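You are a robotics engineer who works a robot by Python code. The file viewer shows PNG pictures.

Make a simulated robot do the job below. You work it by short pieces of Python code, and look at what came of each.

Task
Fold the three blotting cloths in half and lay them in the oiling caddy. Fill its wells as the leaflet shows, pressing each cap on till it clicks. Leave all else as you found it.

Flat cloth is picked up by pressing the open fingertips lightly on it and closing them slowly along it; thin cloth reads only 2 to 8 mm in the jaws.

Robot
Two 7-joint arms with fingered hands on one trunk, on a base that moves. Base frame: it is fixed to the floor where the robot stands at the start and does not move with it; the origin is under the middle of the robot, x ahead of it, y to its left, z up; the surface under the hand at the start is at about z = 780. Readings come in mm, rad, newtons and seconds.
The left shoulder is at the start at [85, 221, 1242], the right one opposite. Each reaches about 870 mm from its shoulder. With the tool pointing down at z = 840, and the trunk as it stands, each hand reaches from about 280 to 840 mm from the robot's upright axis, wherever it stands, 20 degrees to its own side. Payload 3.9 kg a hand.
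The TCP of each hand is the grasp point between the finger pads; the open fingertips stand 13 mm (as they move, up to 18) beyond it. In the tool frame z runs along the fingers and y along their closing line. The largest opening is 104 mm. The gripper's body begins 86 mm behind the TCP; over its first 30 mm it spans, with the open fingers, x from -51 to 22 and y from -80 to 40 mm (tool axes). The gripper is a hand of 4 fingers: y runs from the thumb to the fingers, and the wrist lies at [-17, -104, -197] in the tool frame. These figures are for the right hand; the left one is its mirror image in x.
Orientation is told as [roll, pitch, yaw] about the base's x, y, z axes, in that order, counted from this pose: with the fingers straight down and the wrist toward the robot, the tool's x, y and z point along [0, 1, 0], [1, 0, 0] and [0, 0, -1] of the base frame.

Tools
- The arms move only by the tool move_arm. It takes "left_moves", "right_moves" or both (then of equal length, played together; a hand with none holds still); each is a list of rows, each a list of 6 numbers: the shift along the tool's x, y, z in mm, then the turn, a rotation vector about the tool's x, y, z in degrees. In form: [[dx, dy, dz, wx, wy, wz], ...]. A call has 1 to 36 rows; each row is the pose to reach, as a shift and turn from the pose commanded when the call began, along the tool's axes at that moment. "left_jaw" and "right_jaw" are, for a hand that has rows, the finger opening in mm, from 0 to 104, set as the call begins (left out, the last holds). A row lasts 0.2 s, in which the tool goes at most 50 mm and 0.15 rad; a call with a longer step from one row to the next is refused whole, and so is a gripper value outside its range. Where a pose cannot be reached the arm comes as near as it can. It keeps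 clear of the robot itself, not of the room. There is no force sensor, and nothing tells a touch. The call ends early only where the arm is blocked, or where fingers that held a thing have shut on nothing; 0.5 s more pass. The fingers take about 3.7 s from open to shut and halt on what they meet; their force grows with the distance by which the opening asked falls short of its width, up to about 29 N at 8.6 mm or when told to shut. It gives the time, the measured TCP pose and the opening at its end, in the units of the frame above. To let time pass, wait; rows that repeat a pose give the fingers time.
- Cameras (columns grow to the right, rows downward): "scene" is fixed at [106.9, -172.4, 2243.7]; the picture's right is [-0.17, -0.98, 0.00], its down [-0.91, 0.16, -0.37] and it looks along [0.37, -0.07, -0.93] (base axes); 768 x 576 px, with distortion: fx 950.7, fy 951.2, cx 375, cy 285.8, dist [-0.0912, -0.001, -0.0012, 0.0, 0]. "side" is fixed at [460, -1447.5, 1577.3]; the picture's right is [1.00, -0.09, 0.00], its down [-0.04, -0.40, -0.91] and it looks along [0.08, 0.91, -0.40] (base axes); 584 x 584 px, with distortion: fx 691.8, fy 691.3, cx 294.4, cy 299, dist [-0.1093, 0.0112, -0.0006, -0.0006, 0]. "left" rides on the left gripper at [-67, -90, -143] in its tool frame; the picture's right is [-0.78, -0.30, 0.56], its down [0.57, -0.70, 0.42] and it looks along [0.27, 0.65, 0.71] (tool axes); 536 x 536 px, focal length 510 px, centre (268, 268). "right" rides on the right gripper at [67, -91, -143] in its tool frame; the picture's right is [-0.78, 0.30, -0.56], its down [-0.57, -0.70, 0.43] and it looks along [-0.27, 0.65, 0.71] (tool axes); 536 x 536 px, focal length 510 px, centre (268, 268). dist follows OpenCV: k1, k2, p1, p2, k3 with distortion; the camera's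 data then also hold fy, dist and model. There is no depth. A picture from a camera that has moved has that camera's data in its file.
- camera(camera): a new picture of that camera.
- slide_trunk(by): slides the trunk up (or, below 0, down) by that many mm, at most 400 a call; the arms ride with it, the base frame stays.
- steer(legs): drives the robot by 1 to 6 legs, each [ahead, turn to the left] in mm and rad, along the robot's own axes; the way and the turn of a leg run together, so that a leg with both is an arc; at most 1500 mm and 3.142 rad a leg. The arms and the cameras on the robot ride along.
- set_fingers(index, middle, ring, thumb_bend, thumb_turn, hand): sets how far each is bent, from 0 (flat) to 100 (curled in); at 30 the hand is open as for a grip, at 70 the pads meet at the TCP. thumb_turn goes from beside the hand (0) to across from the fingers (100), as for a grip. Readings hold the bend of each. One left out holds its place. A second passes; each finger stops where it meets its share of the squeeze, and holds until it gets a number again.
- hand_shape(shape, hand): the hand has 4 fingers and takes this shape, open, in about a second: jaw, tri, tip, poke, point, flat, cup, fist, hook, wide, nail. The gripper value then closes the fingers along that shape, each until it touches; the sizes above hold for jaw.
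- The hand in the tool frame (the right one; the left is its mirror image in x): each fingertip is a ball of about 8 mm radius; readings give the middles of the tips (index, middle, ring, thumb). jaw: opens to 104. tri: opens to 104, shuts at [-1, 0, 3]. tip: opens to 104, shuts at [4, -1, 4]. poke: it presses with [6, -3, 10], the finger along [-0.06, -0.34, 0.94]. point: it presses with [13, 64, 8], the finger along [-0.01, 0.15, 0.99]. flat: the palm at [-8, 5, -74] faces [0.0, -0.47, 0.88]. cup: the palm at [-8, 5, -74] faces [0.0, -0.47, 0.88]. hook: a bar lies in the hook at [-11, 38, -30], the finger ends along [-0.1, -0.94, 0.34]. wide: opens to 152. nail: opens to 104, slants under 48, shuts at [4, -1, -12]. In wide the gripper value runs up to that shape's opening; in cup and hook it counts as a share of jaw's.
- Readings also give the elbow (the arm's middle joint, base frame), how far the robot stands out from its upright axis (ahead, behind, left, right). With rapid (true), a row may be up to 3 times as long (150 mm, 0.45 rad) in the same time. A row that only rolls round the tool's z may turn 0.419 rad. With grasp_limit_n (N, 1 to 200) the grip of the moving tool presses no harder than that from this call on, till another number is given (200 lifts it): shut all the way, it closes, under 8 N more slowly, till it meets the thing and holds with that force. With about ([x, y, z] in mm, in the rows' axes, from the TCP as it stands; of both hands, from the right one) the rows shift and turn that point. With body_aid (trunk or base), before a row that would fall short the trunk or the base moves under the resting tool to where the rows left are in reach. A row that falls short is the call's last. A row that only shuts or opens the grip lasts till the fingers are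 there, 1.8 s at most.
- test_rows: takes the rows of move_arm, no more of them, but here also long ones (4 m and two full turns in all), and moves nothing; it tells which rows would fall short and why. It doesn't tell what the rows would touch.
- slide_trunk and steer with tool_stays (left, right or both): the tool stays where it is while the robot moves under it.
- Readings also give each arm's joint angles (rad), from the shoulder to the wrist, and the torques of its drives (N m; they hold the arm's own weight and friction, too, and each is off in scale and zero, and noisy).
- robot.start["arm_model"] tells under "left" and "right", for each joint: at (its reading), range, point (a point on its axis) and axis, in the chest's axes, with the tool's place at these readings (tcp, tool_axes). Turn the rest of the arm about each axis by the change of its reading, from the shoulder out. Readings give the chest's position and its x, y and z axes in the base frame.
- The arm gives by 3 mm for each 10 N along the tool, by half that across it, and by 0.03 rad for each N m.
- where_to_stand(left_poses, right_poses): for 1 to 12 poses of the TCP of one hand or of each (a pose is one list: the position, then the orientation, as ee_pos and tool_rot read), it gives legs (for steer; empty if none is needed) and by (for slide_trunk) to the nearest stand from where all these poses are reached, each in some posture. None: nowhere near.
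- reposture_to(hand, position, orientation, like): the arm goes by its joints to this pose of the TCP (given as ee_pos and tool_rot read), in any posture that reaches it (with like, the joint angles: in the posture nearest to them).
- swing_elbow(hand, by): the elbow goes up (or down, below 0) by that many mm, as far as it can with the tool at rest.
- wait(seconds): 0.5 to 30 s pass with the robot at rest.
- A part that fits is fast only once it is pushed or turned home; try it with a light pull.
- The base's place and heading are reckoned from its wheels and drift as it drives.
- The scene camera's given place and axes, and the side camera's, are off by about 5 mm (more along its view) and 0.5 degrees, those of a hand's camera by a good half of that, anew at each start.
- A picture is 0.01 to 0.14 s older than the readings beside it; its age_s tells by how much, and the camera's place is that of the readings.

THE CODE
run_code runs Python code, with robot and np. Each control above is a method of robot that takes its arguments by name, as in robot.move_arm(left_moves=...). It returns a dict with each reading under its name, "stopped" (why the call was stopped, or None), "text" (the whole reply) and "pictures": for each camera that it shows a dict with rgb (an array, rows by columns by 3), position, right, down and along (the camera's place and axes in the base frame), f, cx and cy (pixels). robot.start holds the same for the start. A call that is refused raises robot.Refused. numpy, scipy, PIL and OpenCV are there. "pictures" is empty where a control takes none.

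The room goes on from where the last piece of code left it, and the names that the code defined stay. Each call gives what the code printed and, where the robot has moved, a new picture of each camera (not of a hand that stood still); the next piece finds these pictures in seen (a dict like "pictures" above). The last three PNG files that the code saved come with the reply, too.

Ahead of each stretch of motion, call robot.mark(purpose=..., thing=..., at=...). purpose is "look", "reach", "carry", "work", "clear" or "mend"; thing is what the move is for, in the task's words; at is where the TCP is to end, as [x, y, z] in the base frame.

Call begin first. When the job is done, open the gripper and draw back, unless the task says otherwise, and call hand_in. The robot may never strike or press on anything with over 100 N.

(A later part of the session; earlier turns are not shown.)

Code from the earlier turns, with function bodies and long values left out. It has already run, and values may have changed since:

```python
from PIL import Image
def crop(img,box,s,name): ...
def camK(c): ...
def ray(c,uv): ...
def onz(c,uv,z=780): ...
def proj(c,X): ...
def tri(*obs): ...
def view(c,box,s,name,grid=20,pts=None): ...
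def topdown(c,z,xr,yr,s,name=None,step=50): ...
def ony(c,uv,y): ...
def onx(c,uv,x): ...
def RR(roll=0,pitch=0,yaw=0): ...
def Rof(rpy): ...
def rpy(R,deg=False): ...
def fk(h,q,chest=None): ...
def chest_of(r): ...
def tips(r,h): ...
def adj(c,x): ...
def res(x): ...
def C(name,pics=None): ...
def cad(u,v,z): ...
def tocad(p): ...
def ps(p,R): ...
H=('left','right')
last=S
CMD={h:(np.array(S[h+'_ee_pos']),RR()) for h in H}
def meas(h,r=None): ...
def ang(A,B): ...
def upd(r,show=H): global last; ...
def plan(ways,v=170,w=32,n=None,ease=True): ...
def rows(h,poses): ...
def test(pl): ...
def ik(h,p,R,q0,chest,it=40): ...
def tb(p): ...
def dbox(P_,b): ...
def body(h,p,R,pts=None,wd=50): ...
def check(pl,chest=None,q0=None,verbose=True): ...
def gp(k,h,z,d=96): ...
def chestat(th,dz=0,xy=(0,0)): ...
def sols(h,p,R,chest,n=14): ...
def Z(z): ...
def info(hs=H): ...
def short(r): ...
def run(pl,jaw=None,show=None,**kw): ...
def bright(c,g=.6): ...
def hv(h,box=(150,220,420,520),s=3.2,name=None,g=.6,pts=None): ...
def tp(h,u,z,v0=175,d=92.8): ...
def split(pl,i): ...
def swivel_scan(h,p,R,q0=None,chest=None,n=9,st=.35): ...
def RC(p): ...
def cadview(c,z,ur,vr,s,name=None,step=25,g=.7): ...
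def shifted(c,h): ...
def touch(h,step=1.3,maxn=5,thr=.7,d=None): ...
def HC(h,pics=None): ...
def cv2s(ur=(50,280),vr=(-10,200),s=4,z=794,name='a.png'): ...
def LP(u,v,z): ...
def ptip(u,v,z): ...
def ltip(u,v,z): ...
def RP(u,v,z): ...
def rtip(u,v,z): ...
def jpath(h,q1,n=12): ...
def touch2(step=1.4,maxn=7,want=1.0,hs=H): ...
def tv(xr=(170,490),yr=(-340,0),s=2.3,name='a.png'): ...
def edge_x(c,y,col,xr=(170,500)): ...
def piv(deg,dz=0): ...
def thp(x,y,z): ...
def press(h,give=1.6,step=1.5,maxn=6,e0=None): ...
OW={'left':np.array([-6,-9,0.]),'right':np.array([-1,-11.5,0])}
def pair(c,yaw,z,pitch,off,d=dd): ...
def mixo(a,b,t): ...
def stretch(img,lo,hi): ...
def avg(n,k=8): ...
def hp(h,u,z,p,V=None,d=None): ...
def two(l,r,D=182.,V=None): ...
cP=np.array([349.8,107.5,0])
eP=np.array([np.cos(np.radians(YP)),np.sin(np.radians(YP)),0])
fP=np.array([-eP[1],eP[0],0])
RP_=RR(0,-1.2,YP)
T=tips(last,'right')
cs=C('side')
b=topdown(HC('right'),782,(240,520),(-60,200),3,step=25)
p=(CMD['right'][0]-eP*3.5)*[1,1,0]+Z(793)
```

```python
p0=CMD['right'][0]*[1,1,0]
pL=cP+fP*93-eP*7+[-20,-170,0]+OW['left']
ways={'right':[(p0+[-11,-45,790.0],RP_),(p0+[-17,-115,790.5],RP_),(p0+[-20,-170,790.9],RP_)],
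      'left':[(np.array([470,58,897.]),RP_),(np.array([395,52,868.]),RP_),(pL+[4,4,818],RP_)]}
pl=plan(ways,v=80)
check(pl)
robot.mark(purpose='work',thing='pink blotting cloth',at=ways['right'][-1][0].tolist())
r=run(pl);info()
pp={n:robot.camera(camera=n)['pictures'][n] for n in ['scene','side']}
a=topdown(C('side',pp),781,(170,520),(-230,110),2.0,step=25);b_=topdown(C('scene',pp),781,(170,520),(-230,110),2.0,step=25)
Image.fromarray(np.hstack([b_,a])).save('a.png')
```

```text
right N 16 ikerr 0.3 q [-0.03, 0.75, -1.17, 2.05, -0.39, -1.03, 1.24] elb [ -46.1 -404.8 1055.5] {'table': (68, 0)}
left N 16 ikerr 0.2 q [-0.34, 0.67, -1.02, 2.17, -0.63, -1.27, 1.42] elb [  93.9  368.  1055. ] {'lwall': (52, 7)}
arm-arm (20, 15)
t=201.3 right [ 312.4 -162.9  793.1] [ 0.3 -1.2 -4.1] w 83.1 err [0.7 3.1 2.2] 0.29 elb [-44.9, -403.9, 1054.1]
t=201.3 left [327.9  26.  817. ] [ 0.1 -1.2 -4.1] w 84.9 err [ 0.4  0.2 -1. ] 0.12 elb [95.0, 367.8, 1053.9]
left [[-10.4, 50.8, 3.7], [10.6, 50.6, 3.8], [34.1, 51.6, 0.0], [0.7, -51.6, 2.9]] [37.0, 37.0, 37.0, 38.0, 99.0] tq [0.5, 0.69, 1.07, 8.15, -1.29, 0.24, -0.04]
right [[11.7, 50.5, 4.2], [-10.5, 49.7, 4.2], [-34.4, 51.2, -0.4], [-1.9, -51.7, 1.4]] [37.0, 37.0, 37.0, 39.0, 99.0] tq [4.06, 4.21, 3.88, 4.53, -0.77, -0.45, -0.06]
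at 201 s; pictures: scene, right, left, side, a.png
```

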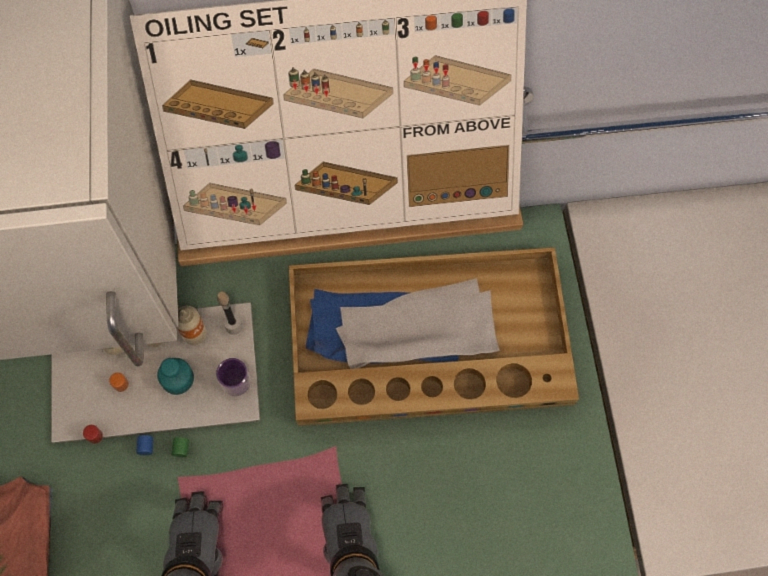

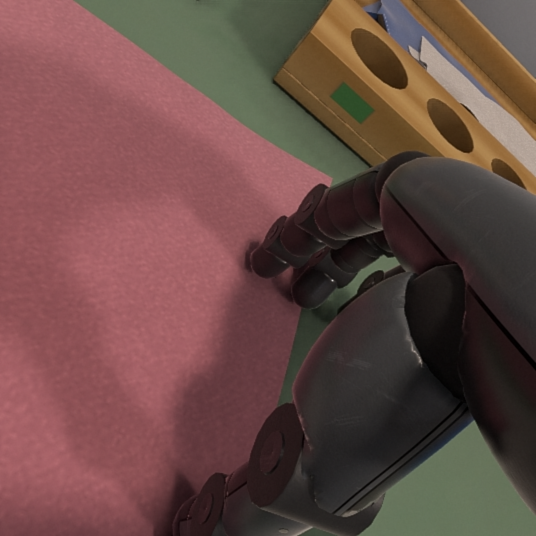

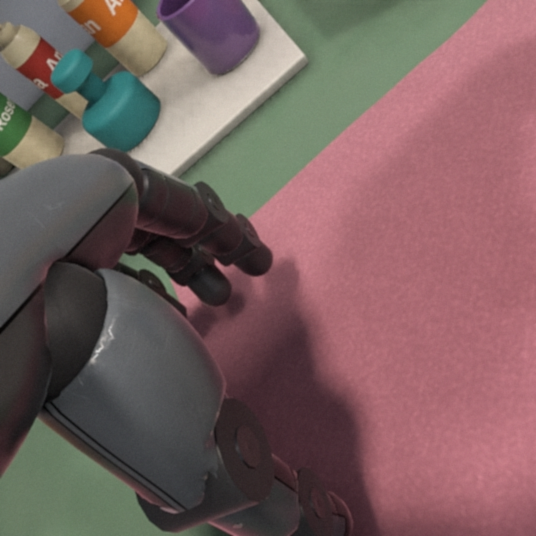

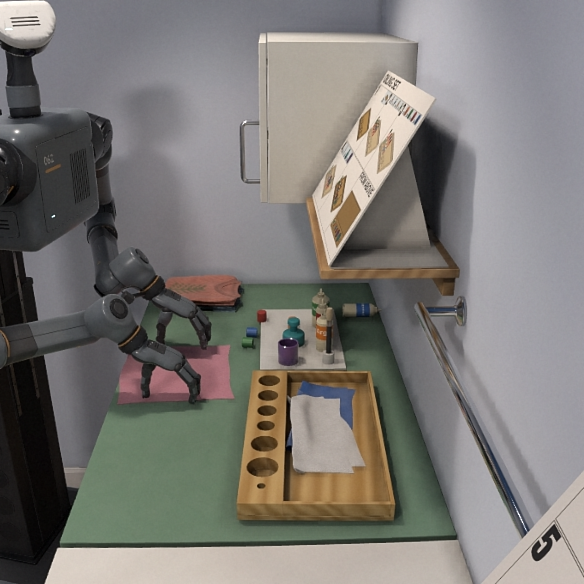

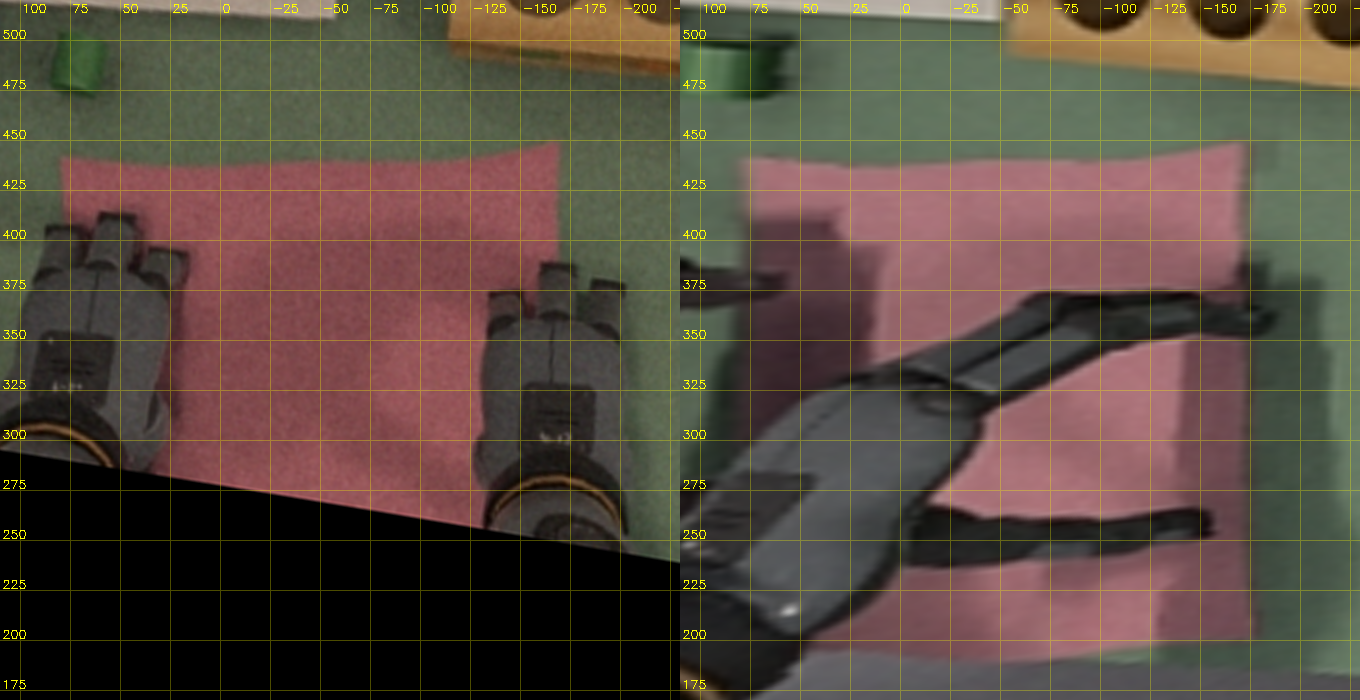

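```python
cs=C('side');cc=C('scene')
T=np.vstack([tips(last,'left')-OW['left'],tips(last,'right')-OW['right']])
view(bright(seen['side'],.8),(110,325,245,415),9,'a.png',pts=proj(cs,T))
a=topdown(HC('left'),782,(240,470),(-110,110),2.6,step=25);b=topdown(HC('right'),782,(240,470),(-220,0),2.6,step=25)
Image.fromarray(np.hstack([a,b])).save('b.png')
view(bright(seen['scene'],.8),(150,440,400,576),4.5,'c.png',pts=proj(cc,T))
print(T)
```

```text
[[ 383.9   21.   814.3]
 [ 385.2   41.9  814.3]
 [ 387.8   65.3  818.2]
 [ 282.6   39.4  813. ]
 [ 364.7 -143.3  790. ]
 [ 362.3 -165.4  789.9]
 [ 362.  -189.4  794.4]
 [ 261.7 -149.6  790.6]]
at 201 s; pictures: a.png, b.png, c.png
```

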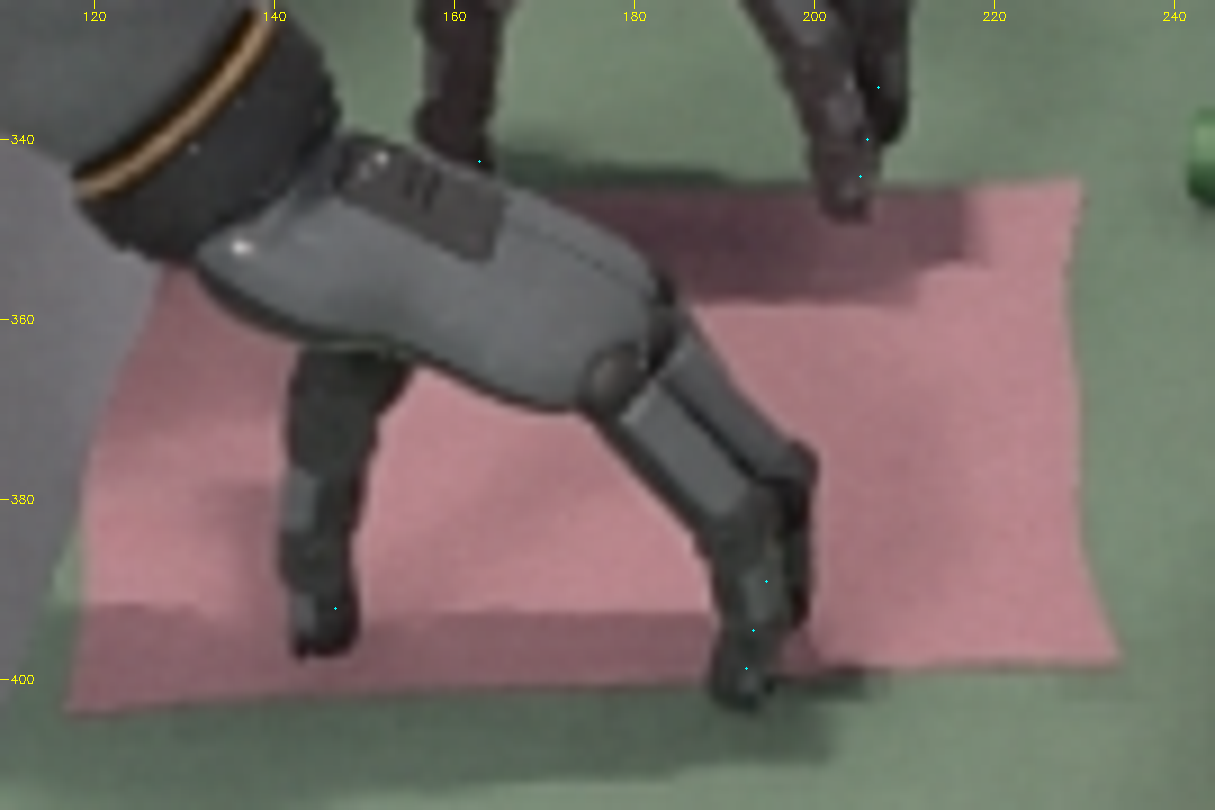

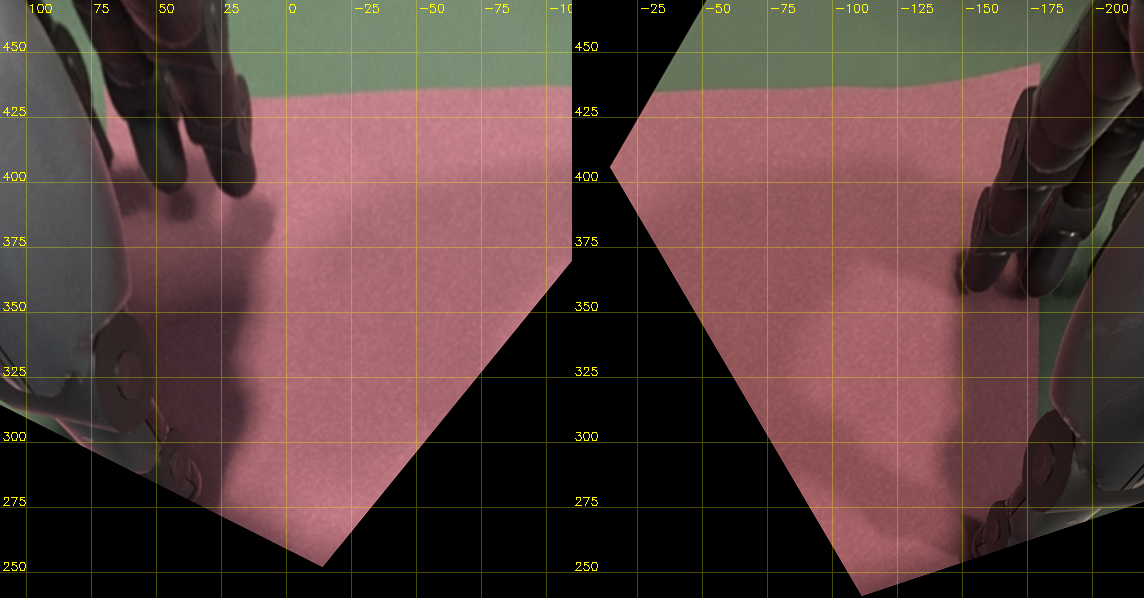

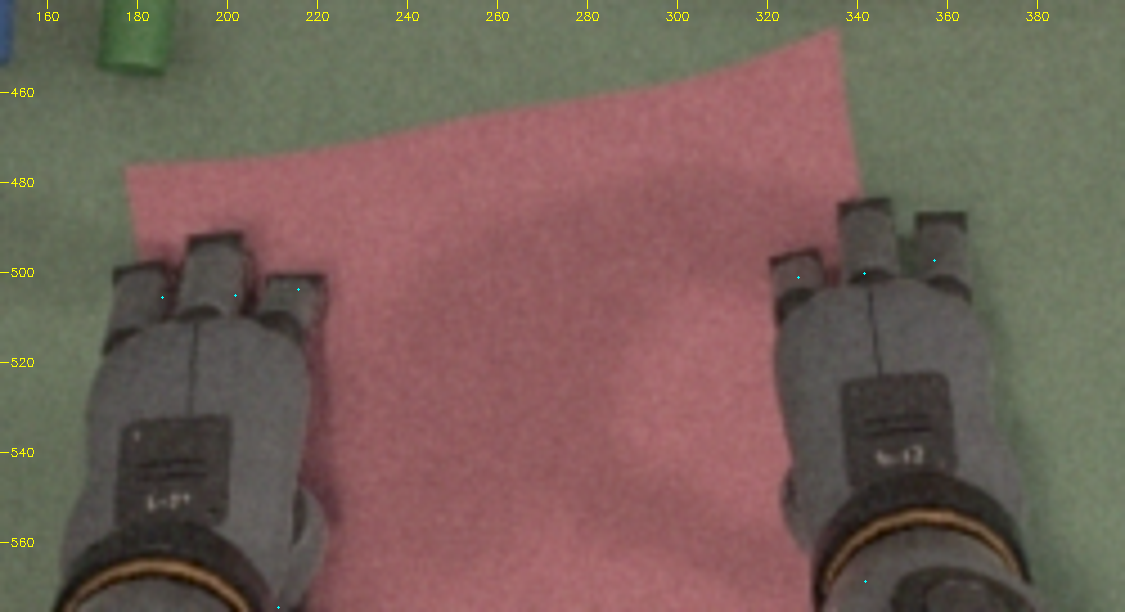

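```python
RQ=RR(0,-1.0,1.7)
tR=np.array([314.5,-149.5,0]);tL=np.array([305.5,36,0])
pr=CMD['right'][0]*[1,1,0]+[0,2.5,0]
ways={'right':[(pr+Z(799),RP_),(tR+Z(801),RQ),(tR+Z(791),RQ)],'left':[(np.array([318,30,812.]),RR(0,-1,-1.5)),(tL+Z(804),RQ),(tL+Z(793),RQ)]}
pl=plan(ways,v=30,w=10)
check(pl)
robot.mark(purpose='reach',thing='pink blotting cloth',at=(tL+Z(793)).tolist())
r=run(pl);info()
for h in H: print(tips(last,h))
```

```text
right N 9 ikerr 0.1 q [0.02, 0.75, -1.21, 2.05, -0.35, -1.0, 1.17] elb [ -34.7 -406.8 1054.6] {}
left N 9 ikerr 0.1 q [-0.4, 0.64, -1.04, 2.1, -0.72, -1.27, 1.55] elb [  74.6  364.3 1054. ] {'lwall': (69, 0)}
arm-arm (7, 5)
t=203.6 right [ 315.5 -149.2  793.2] [-0.1 -0.9  1.3] w 86.2 err [1.  0.3 2.2] 0.41 elb [-31.1, -407.9, 1055.2]
t=203.6 left [306.3  35.9 795.1] [ 0.  -1.   1.8] w 84.9 err [ 0.8 -0.1  2.1] 0.14 elb [73.1, 363.1, 1056.0]
left [[-10.4, 50.8, 3.7], [10.6, 50.6, 3.8], [34.1, 51.6, 0.0], [1.7, -52.5, 3.5]] [37.0, 37.0, 37.0, 38.0, 99.0] tq [-1.58, -0.21, -0.93, 6.18, -0.61, 0.07, -0.14]
right [[11.7, 50.5, 4.2], [-10.7, 51.2, 4.5], [-34.4, 51.2, -0.4], [0.2, -52.3, 2.9]] [37.0, 37.0, 37.0, 37.0, 99.0] tq [4.26, 2.36, 1.46, 6.07, -0.17, 0.11, 0.04]
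[[357.5  27.1 792.3]
 [356.6  48.1 792.2]
 [356.8  71.6 796. ]
 [253.8  35.9 790.7]]
[[ 365.8 -136.3  789.8]
 [ 367.  -158.7  789.5]
 [ 367.5 -182.4  794.5]
 [ 263.3 -150.2  789.5]]
at 204 s; pictures: scene, right, left, side
```

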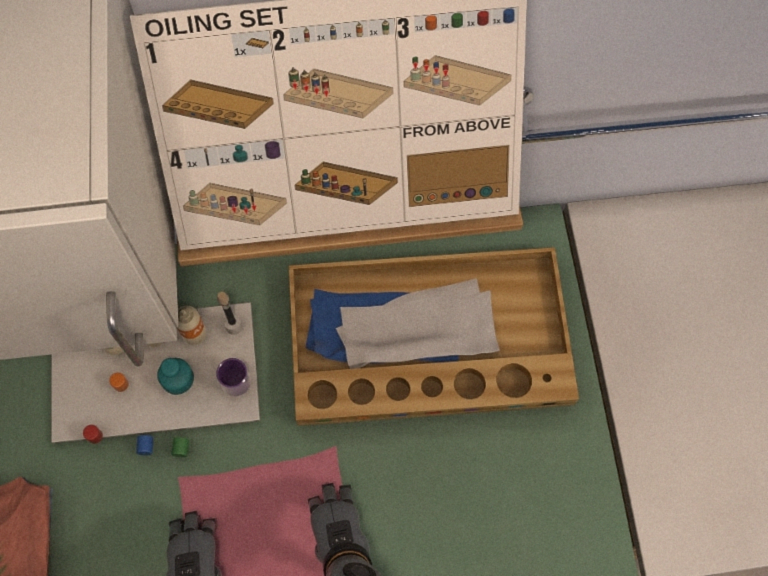

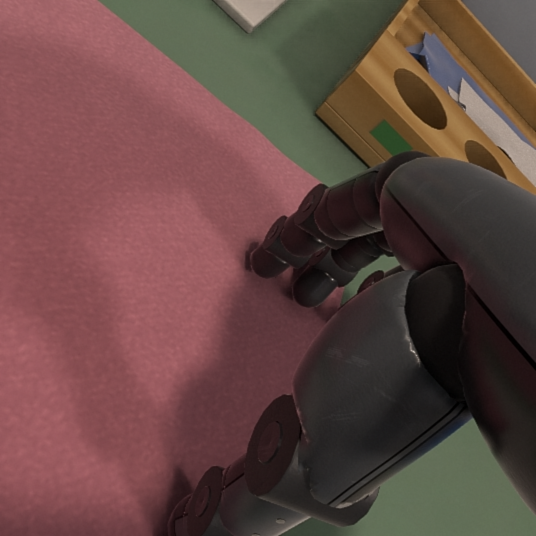

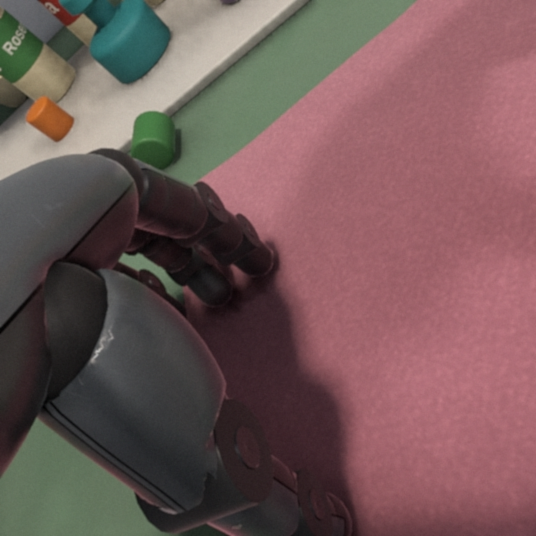

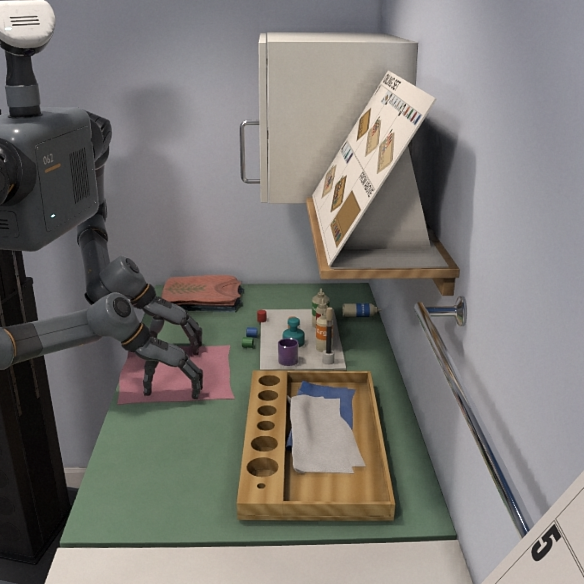

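```python
robot.mark(purpose='work',thing='pink blotting cloth',at=CMD['right'][0].tolist())
ps_={'left':(CMD['left'][0]-Z(.8),RR(0,-.5,1.7)),'right':(CMD['right'][0]-Z(.5),RR(0,-1.3,1.7))}
try:
    r=run({h:[ps_[h]]*6 for h in H},jaw=44)
except RuntimeError as e:
    print(e)
info()
for h in H: print(h,tips(last,h))
pp={n:robot.camera(camera=n)['pictures'][n] for n in ['scene','side']}
view(bright(pp['side'],.8),(110,325,245,415),9,'b.png')
a=topdown(C('side',pp),781,(170,520),(-230,110),2.0,step=25);b_=topdown(C('scene',pp),781,(170,520),(-230,110),2.0,step=25)
Image.fromarray(np.hstack([b_,a])).save('a.png')
```

```text
STOPPED: stopped in row 6 (left hand): the held thing left the tool; the commanded pose is now the measured one
t=205.8 left [308.7  35.7 796.7] [-0.1 -0.9  1.8] w 49.0 err [ 3.2 -0.3  4.5] 0.45 elb [73.0, 363.1, 1055.2]
t=205.8 right [ 317.1 -148.6  794.5] [ 0.  -1.2  1.5] w 52.1 err [2.6 0.9 4. ] 0.23 elb [-31.8, -408.0, 1053.8]
[]
move ended early
left [[-10.8, 30.1, 4.3], [10.5, 29.9, 4.9], [32.1, 29.5, 1.3], [-0.1, -36.7, 2.9]] [51.0, 53.0, 53.0, 48.0, 100.0] tq [-1.66, 0.38, 0.44, 6.89, -0.83, 0.12, -0.17]
right [[9.2, 30.1, 3.8], [-10.8, 32.0, 5.6], [-32.4, 29.0, 0.8], [-0.8, -40.6, 3.2]] [53.0, 51.0, 53.0, 47.0, 100.0] tq [5.0, 2.01, 2.83, 7.7, -0.87, 0.15, 0.18]
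left [[339.2  25.9 792.9]
 [338.3  47.1 792.3]
 [337.2  68.7 795.8]
 [272.1  34.4 793.2]]
right [[ 347.  -138.6  791.3]
 [ 349.5 -158.6  789.6]
 [ 346.9 -180.2  794.3]
 [ 276.6 -150.5  790.4]]
at 206 s; pictures: scene, right, left, side, b.png, a.png
```

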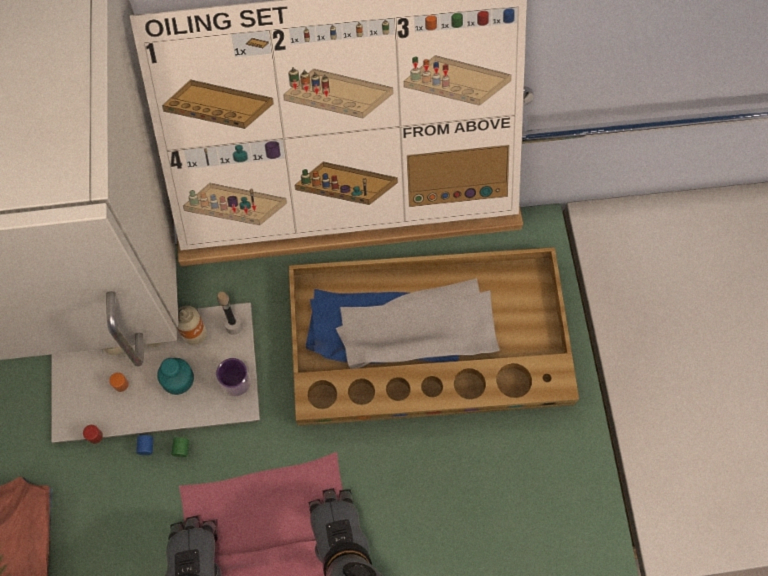

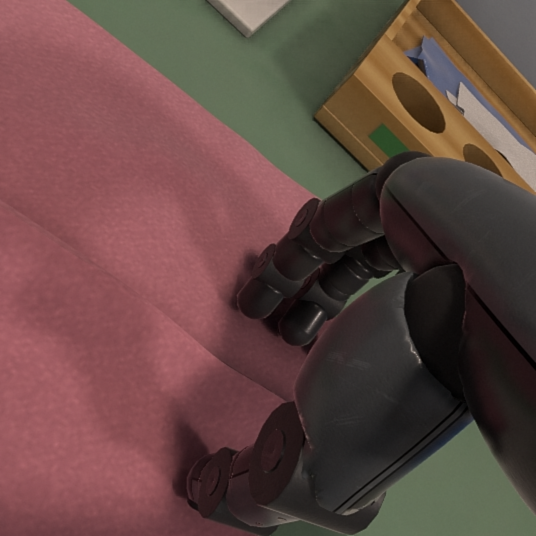

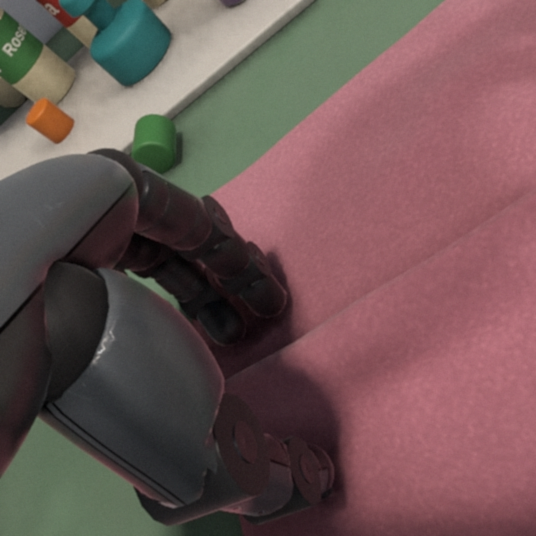

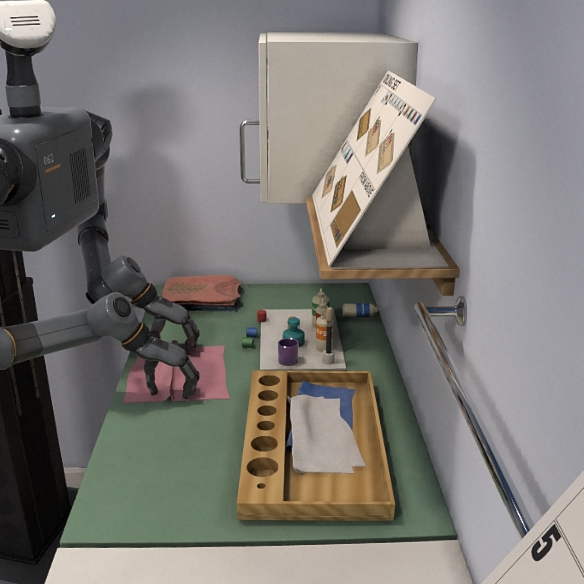

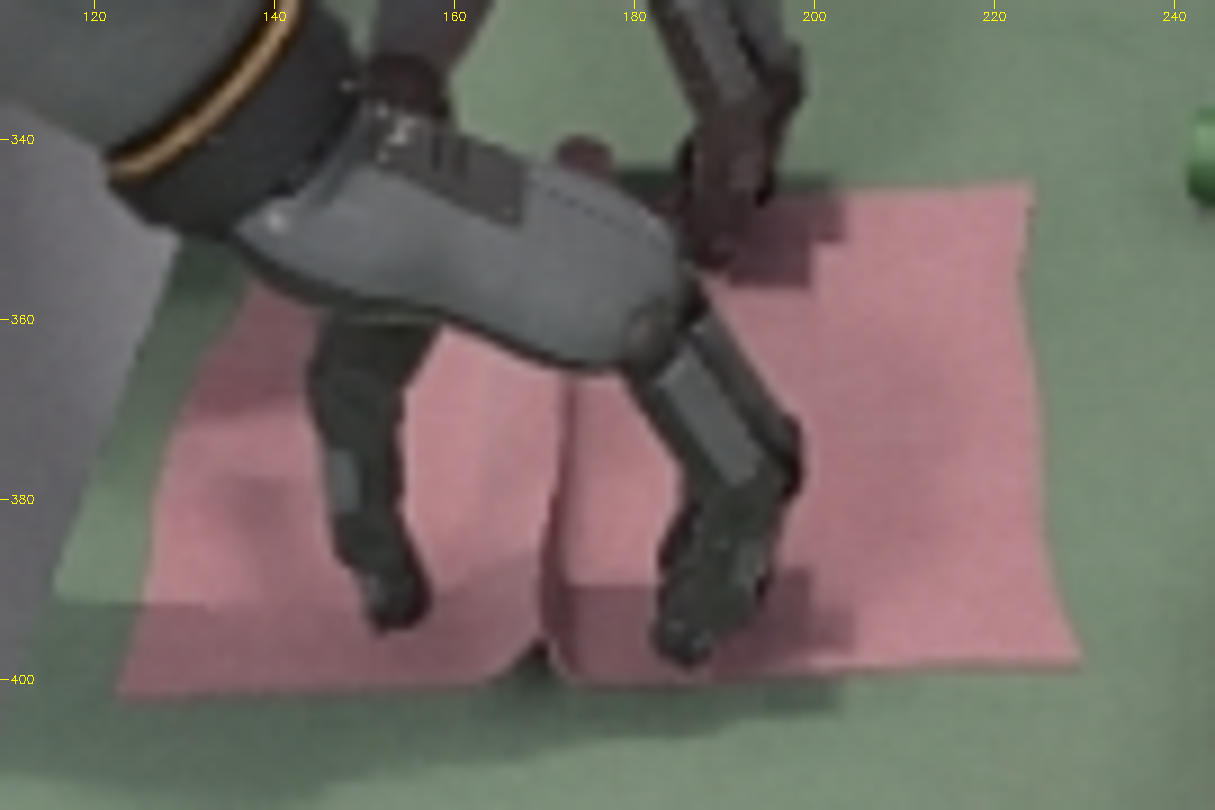

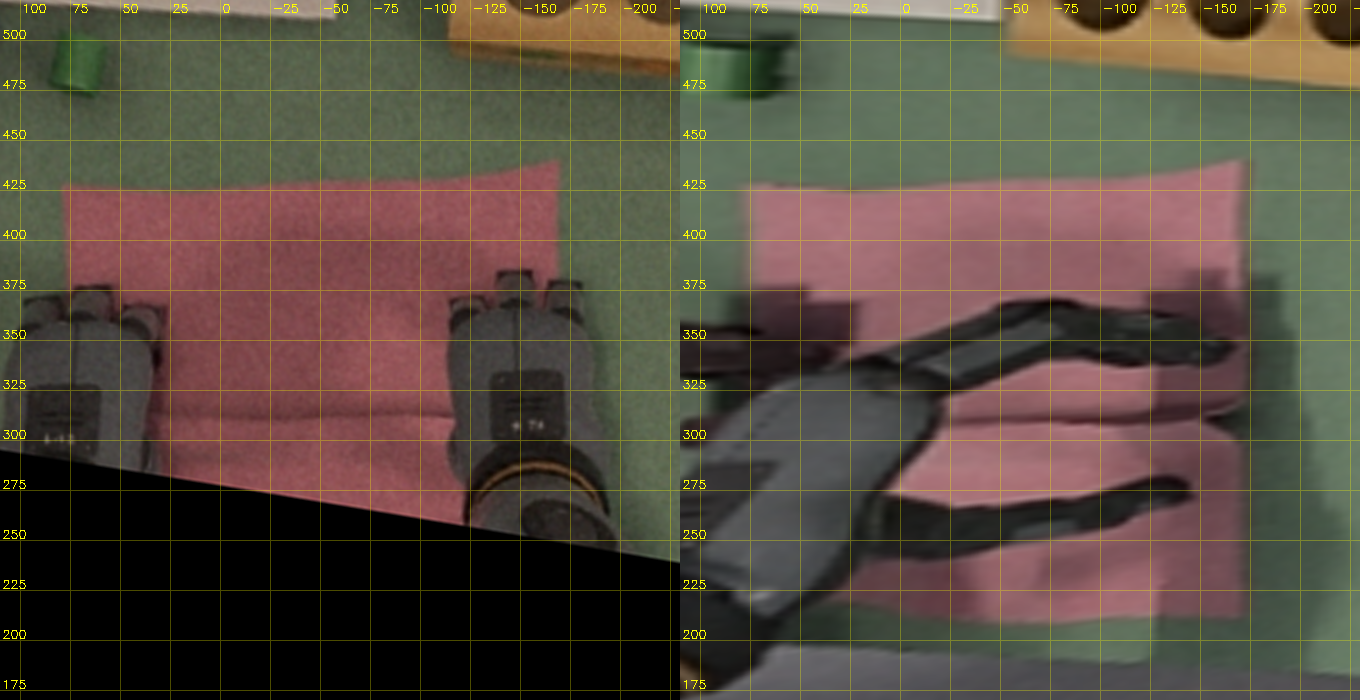

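```python
sh={'left':9.5,'right':8.5};zz={'left':792.8,'right':791.0}
RRq={'left':RR(0,-.6,1.7),'right':RR(0,-1.2,1.7)}
pl={}
for h in H:
    p=CMD[h][0].copy();q=p+[sh[h]-1,0,0];q[2]=zz[h]
    pl[h]=[(p+Z(3),RRq[h]),(p+[2,0,5],RRq[h]),(p+[sh[h]-3,0,5],RRq[h]),(p+[sh[h]-1,0,3.5],RRq[h]),(q+Z(2.5),RRq[h]),(q,RRq[h])]
try: r=run(pl)
except RuntimeError as e: print(e)
info()
for h in H: print(h,tips(last,h))
pp={n:robot.camera(camera=n)['pictures'][n] for n in ['scene','side']}
view(bright(pp['side'],.8),(110,325,245,415),9,'b.png')
a=topdown(C('side',pp),781,(170,520),(-230,110),2.0,step=25);b_=topdown(C('scene',pp),781,(170,520),(-230,110),2.0,step=25)
Image.fromarray(np.hstack([b_,a])).save('a.png')
```

```text
t=207.8 left [316.9  35.  796.2] [-0.2 -0.8  1.8] w 44.0 err [-0.3 -0.7  3.4] 0.33 elb [77.1, 361.0, 1053.0]
t=207.8 right [ 324.3 -148.7  793.9] [ 0.  -1.4  1.5] w 44.3 err [-0.3 -0.1  2.9] 0.27 elb [-26.2, -406.1, 1053.1]
left [[-10.4, 30.0, 3.8], [11.6, 29.9, 4.1], [32.1, 29.5, 1.3], [-0.2, -29.1, 2.9]] [53.0, 53.0, 53.0, 52.0, 100.0] tq [-0.82, -0.16, -0.07, 5.1, -0.32, 0.0, -0.13]
right [[9.2, 30.1, 3.8], [-11.4, 29.5, 4.2], [-32.4, 29.0, 0.8], [-0.7, -29.9, 2.7]] [53.0, 53.0, 53.0, 52.0, 100.0] tq [4.76, 2.08, 1.64, 5.36, -0.12, 0.0, 0.04]
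left [[347.3  25.6 792.9]
 [346.5  47.5 792.5]
 [345.4  68.  795.2]
 [287.9  33.9 792.9]]
right [[ 354.2 -138.7  790.8]
 [ 354.2 -159.3  790.4]
 [ 354.1 -180.3  793.8]
 [ 294.5 -150.2  790.5]]
at 208 s; pictures: scene, right, left, side, b.png, a.png
```

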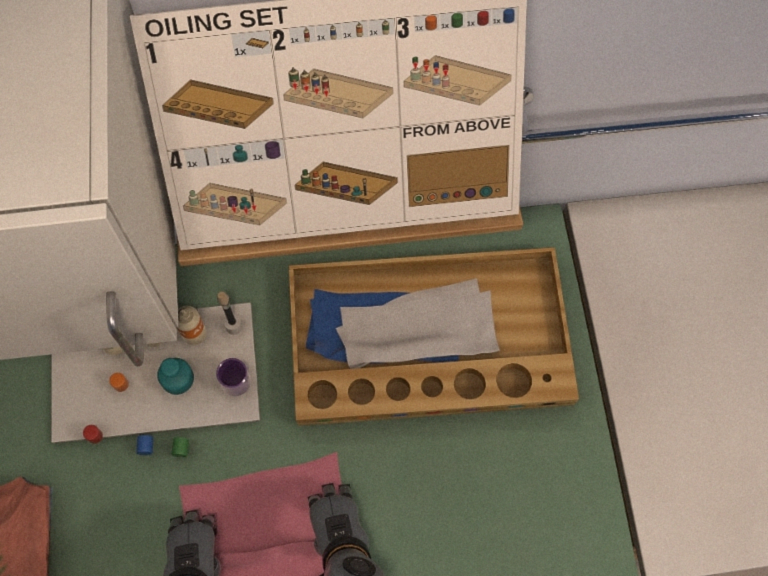

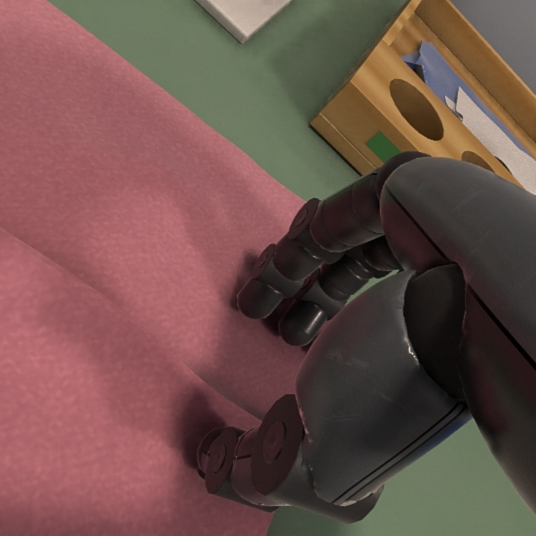

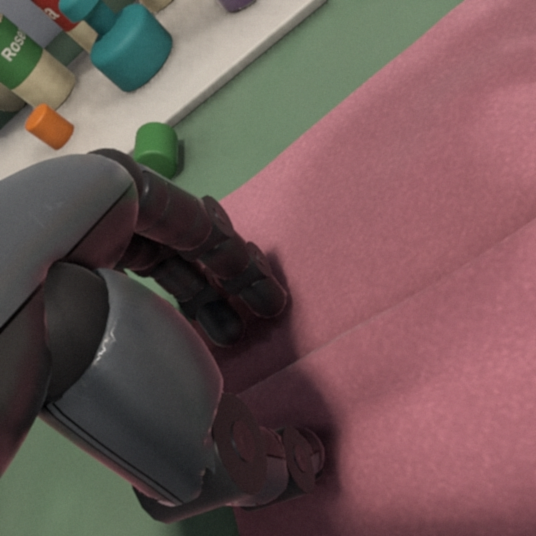

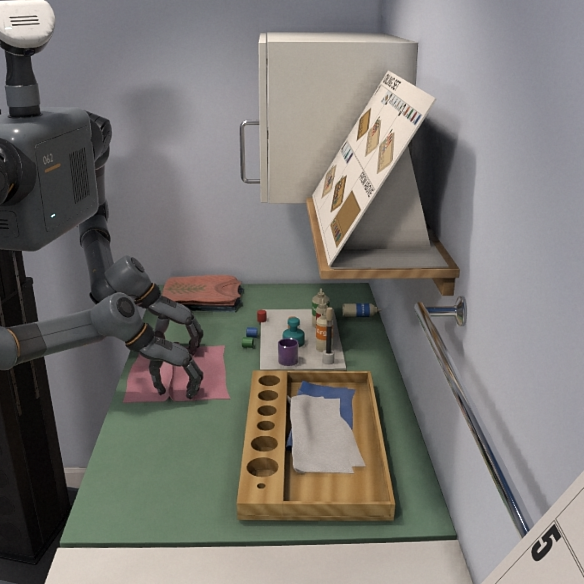

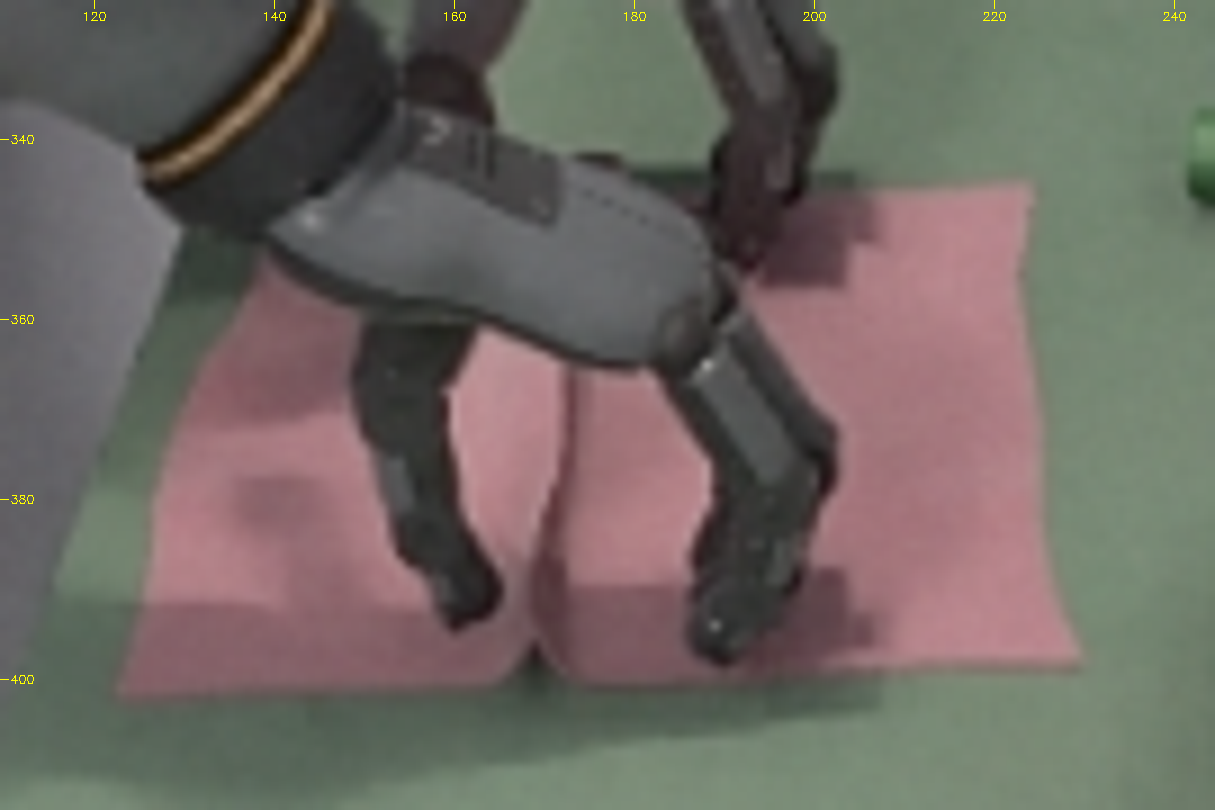

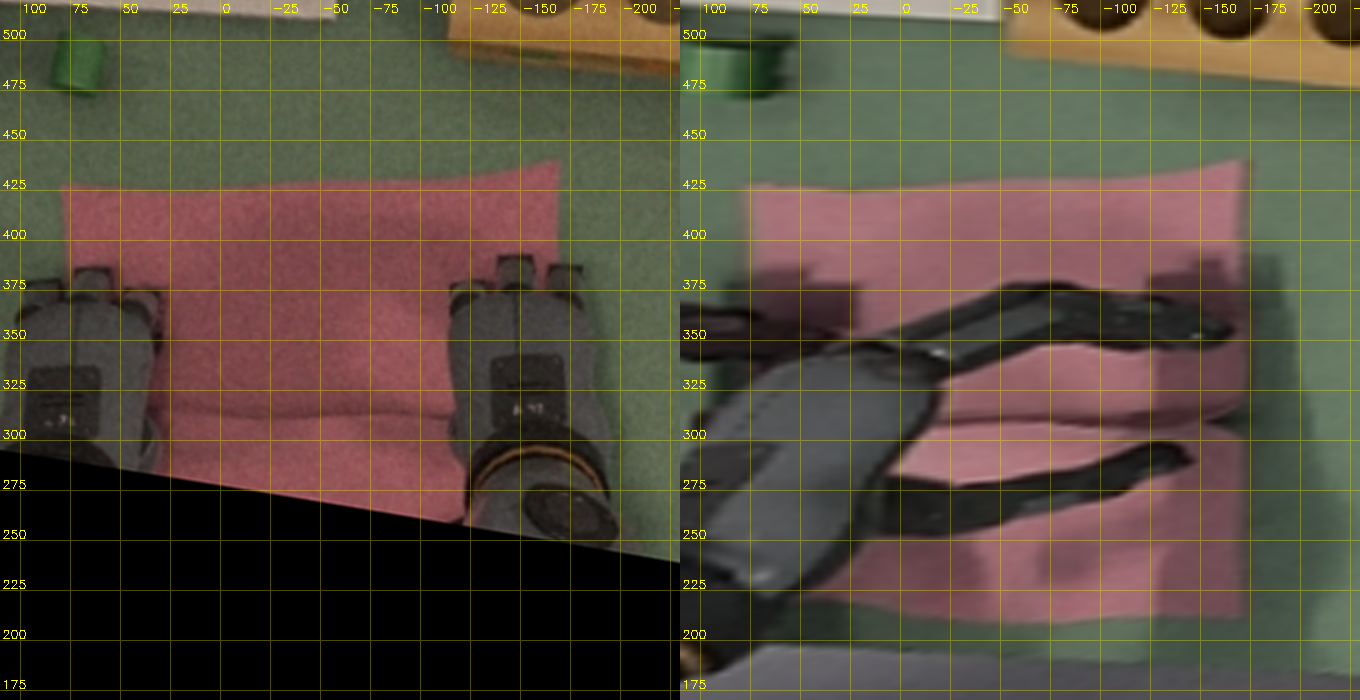

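```python
keep=dict(CMD)
try:
    r=run({h:[CMD[h]]*6 for h in H},jaw=0)
except RuntimeError as e:
    print(e)
info()
for h in H: print(h,tips(last,h))
pp={n:robot.camera(camera=n)['pictures'][n] for n in ['scene','side']}
view(bright(pp['side'],.8),(110,325,245,415),9,'b.png')
a=topdown(C('side',pp),781,(170,520),(-230,110),2.0,step=25);b_=topdown(C('scene',pp),781,(170,520),(-230,110),2.0,step=25)
Image.fromarray(np.hstack([b_,a])).save('a.png')
```

```text
t=211.2 left [316.7  35.1 797.1] [-0.1 -0.9  1.8] w 0.0 err [-0.5 -0.6  4.3] 0.36 elb [77.0, 359.9, 1051.9]
t=211.2 right [ 322.8 -147.8  793. ] [ 0.1 -1.3  1.5] w 0.0 err [-1.8  0.8  2. ] 0.26 elb [-27.1, -405.1, 1053.2]
left [[-6.6, 1.3, 3.8], [11.1, 0.3, 3.8], [29.3, -0.2, 0.0], [0.1, -11.6, 2.0]] [71.0, 72.0, 72.0, 68.0, 100.0] tq [-2.56, 1.14, -0.38, 4.33, -0.18, -0.16, -0.22]
right [[6.2, -2.5, 2.4], [-11.6, -2.1, 2.4], [-29.2, 0.4, 1.5], [-1.1, -15.5, 1.8]] [72.0, 73.0, 72.0, 63.0, 100.0] tq [7.29, 2.63, 4.46, 6.26, -0.91, 0.0, 0.02]
left [[318.3  28.5 793.3]
 [316.7  46.2 793.3]
 [315.6  64.4 797. ]
 [305.1  34.8 794.9]]
right [[ 320.2 -141.7  790.6]
 [ 321.1 -159.4  790.5]
 [ 324.  -177.   791.5]
 [ 307.4 -149.3  790.8]]
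at 211 s; pictures: scene, right, left, side, b.png, a.png
```

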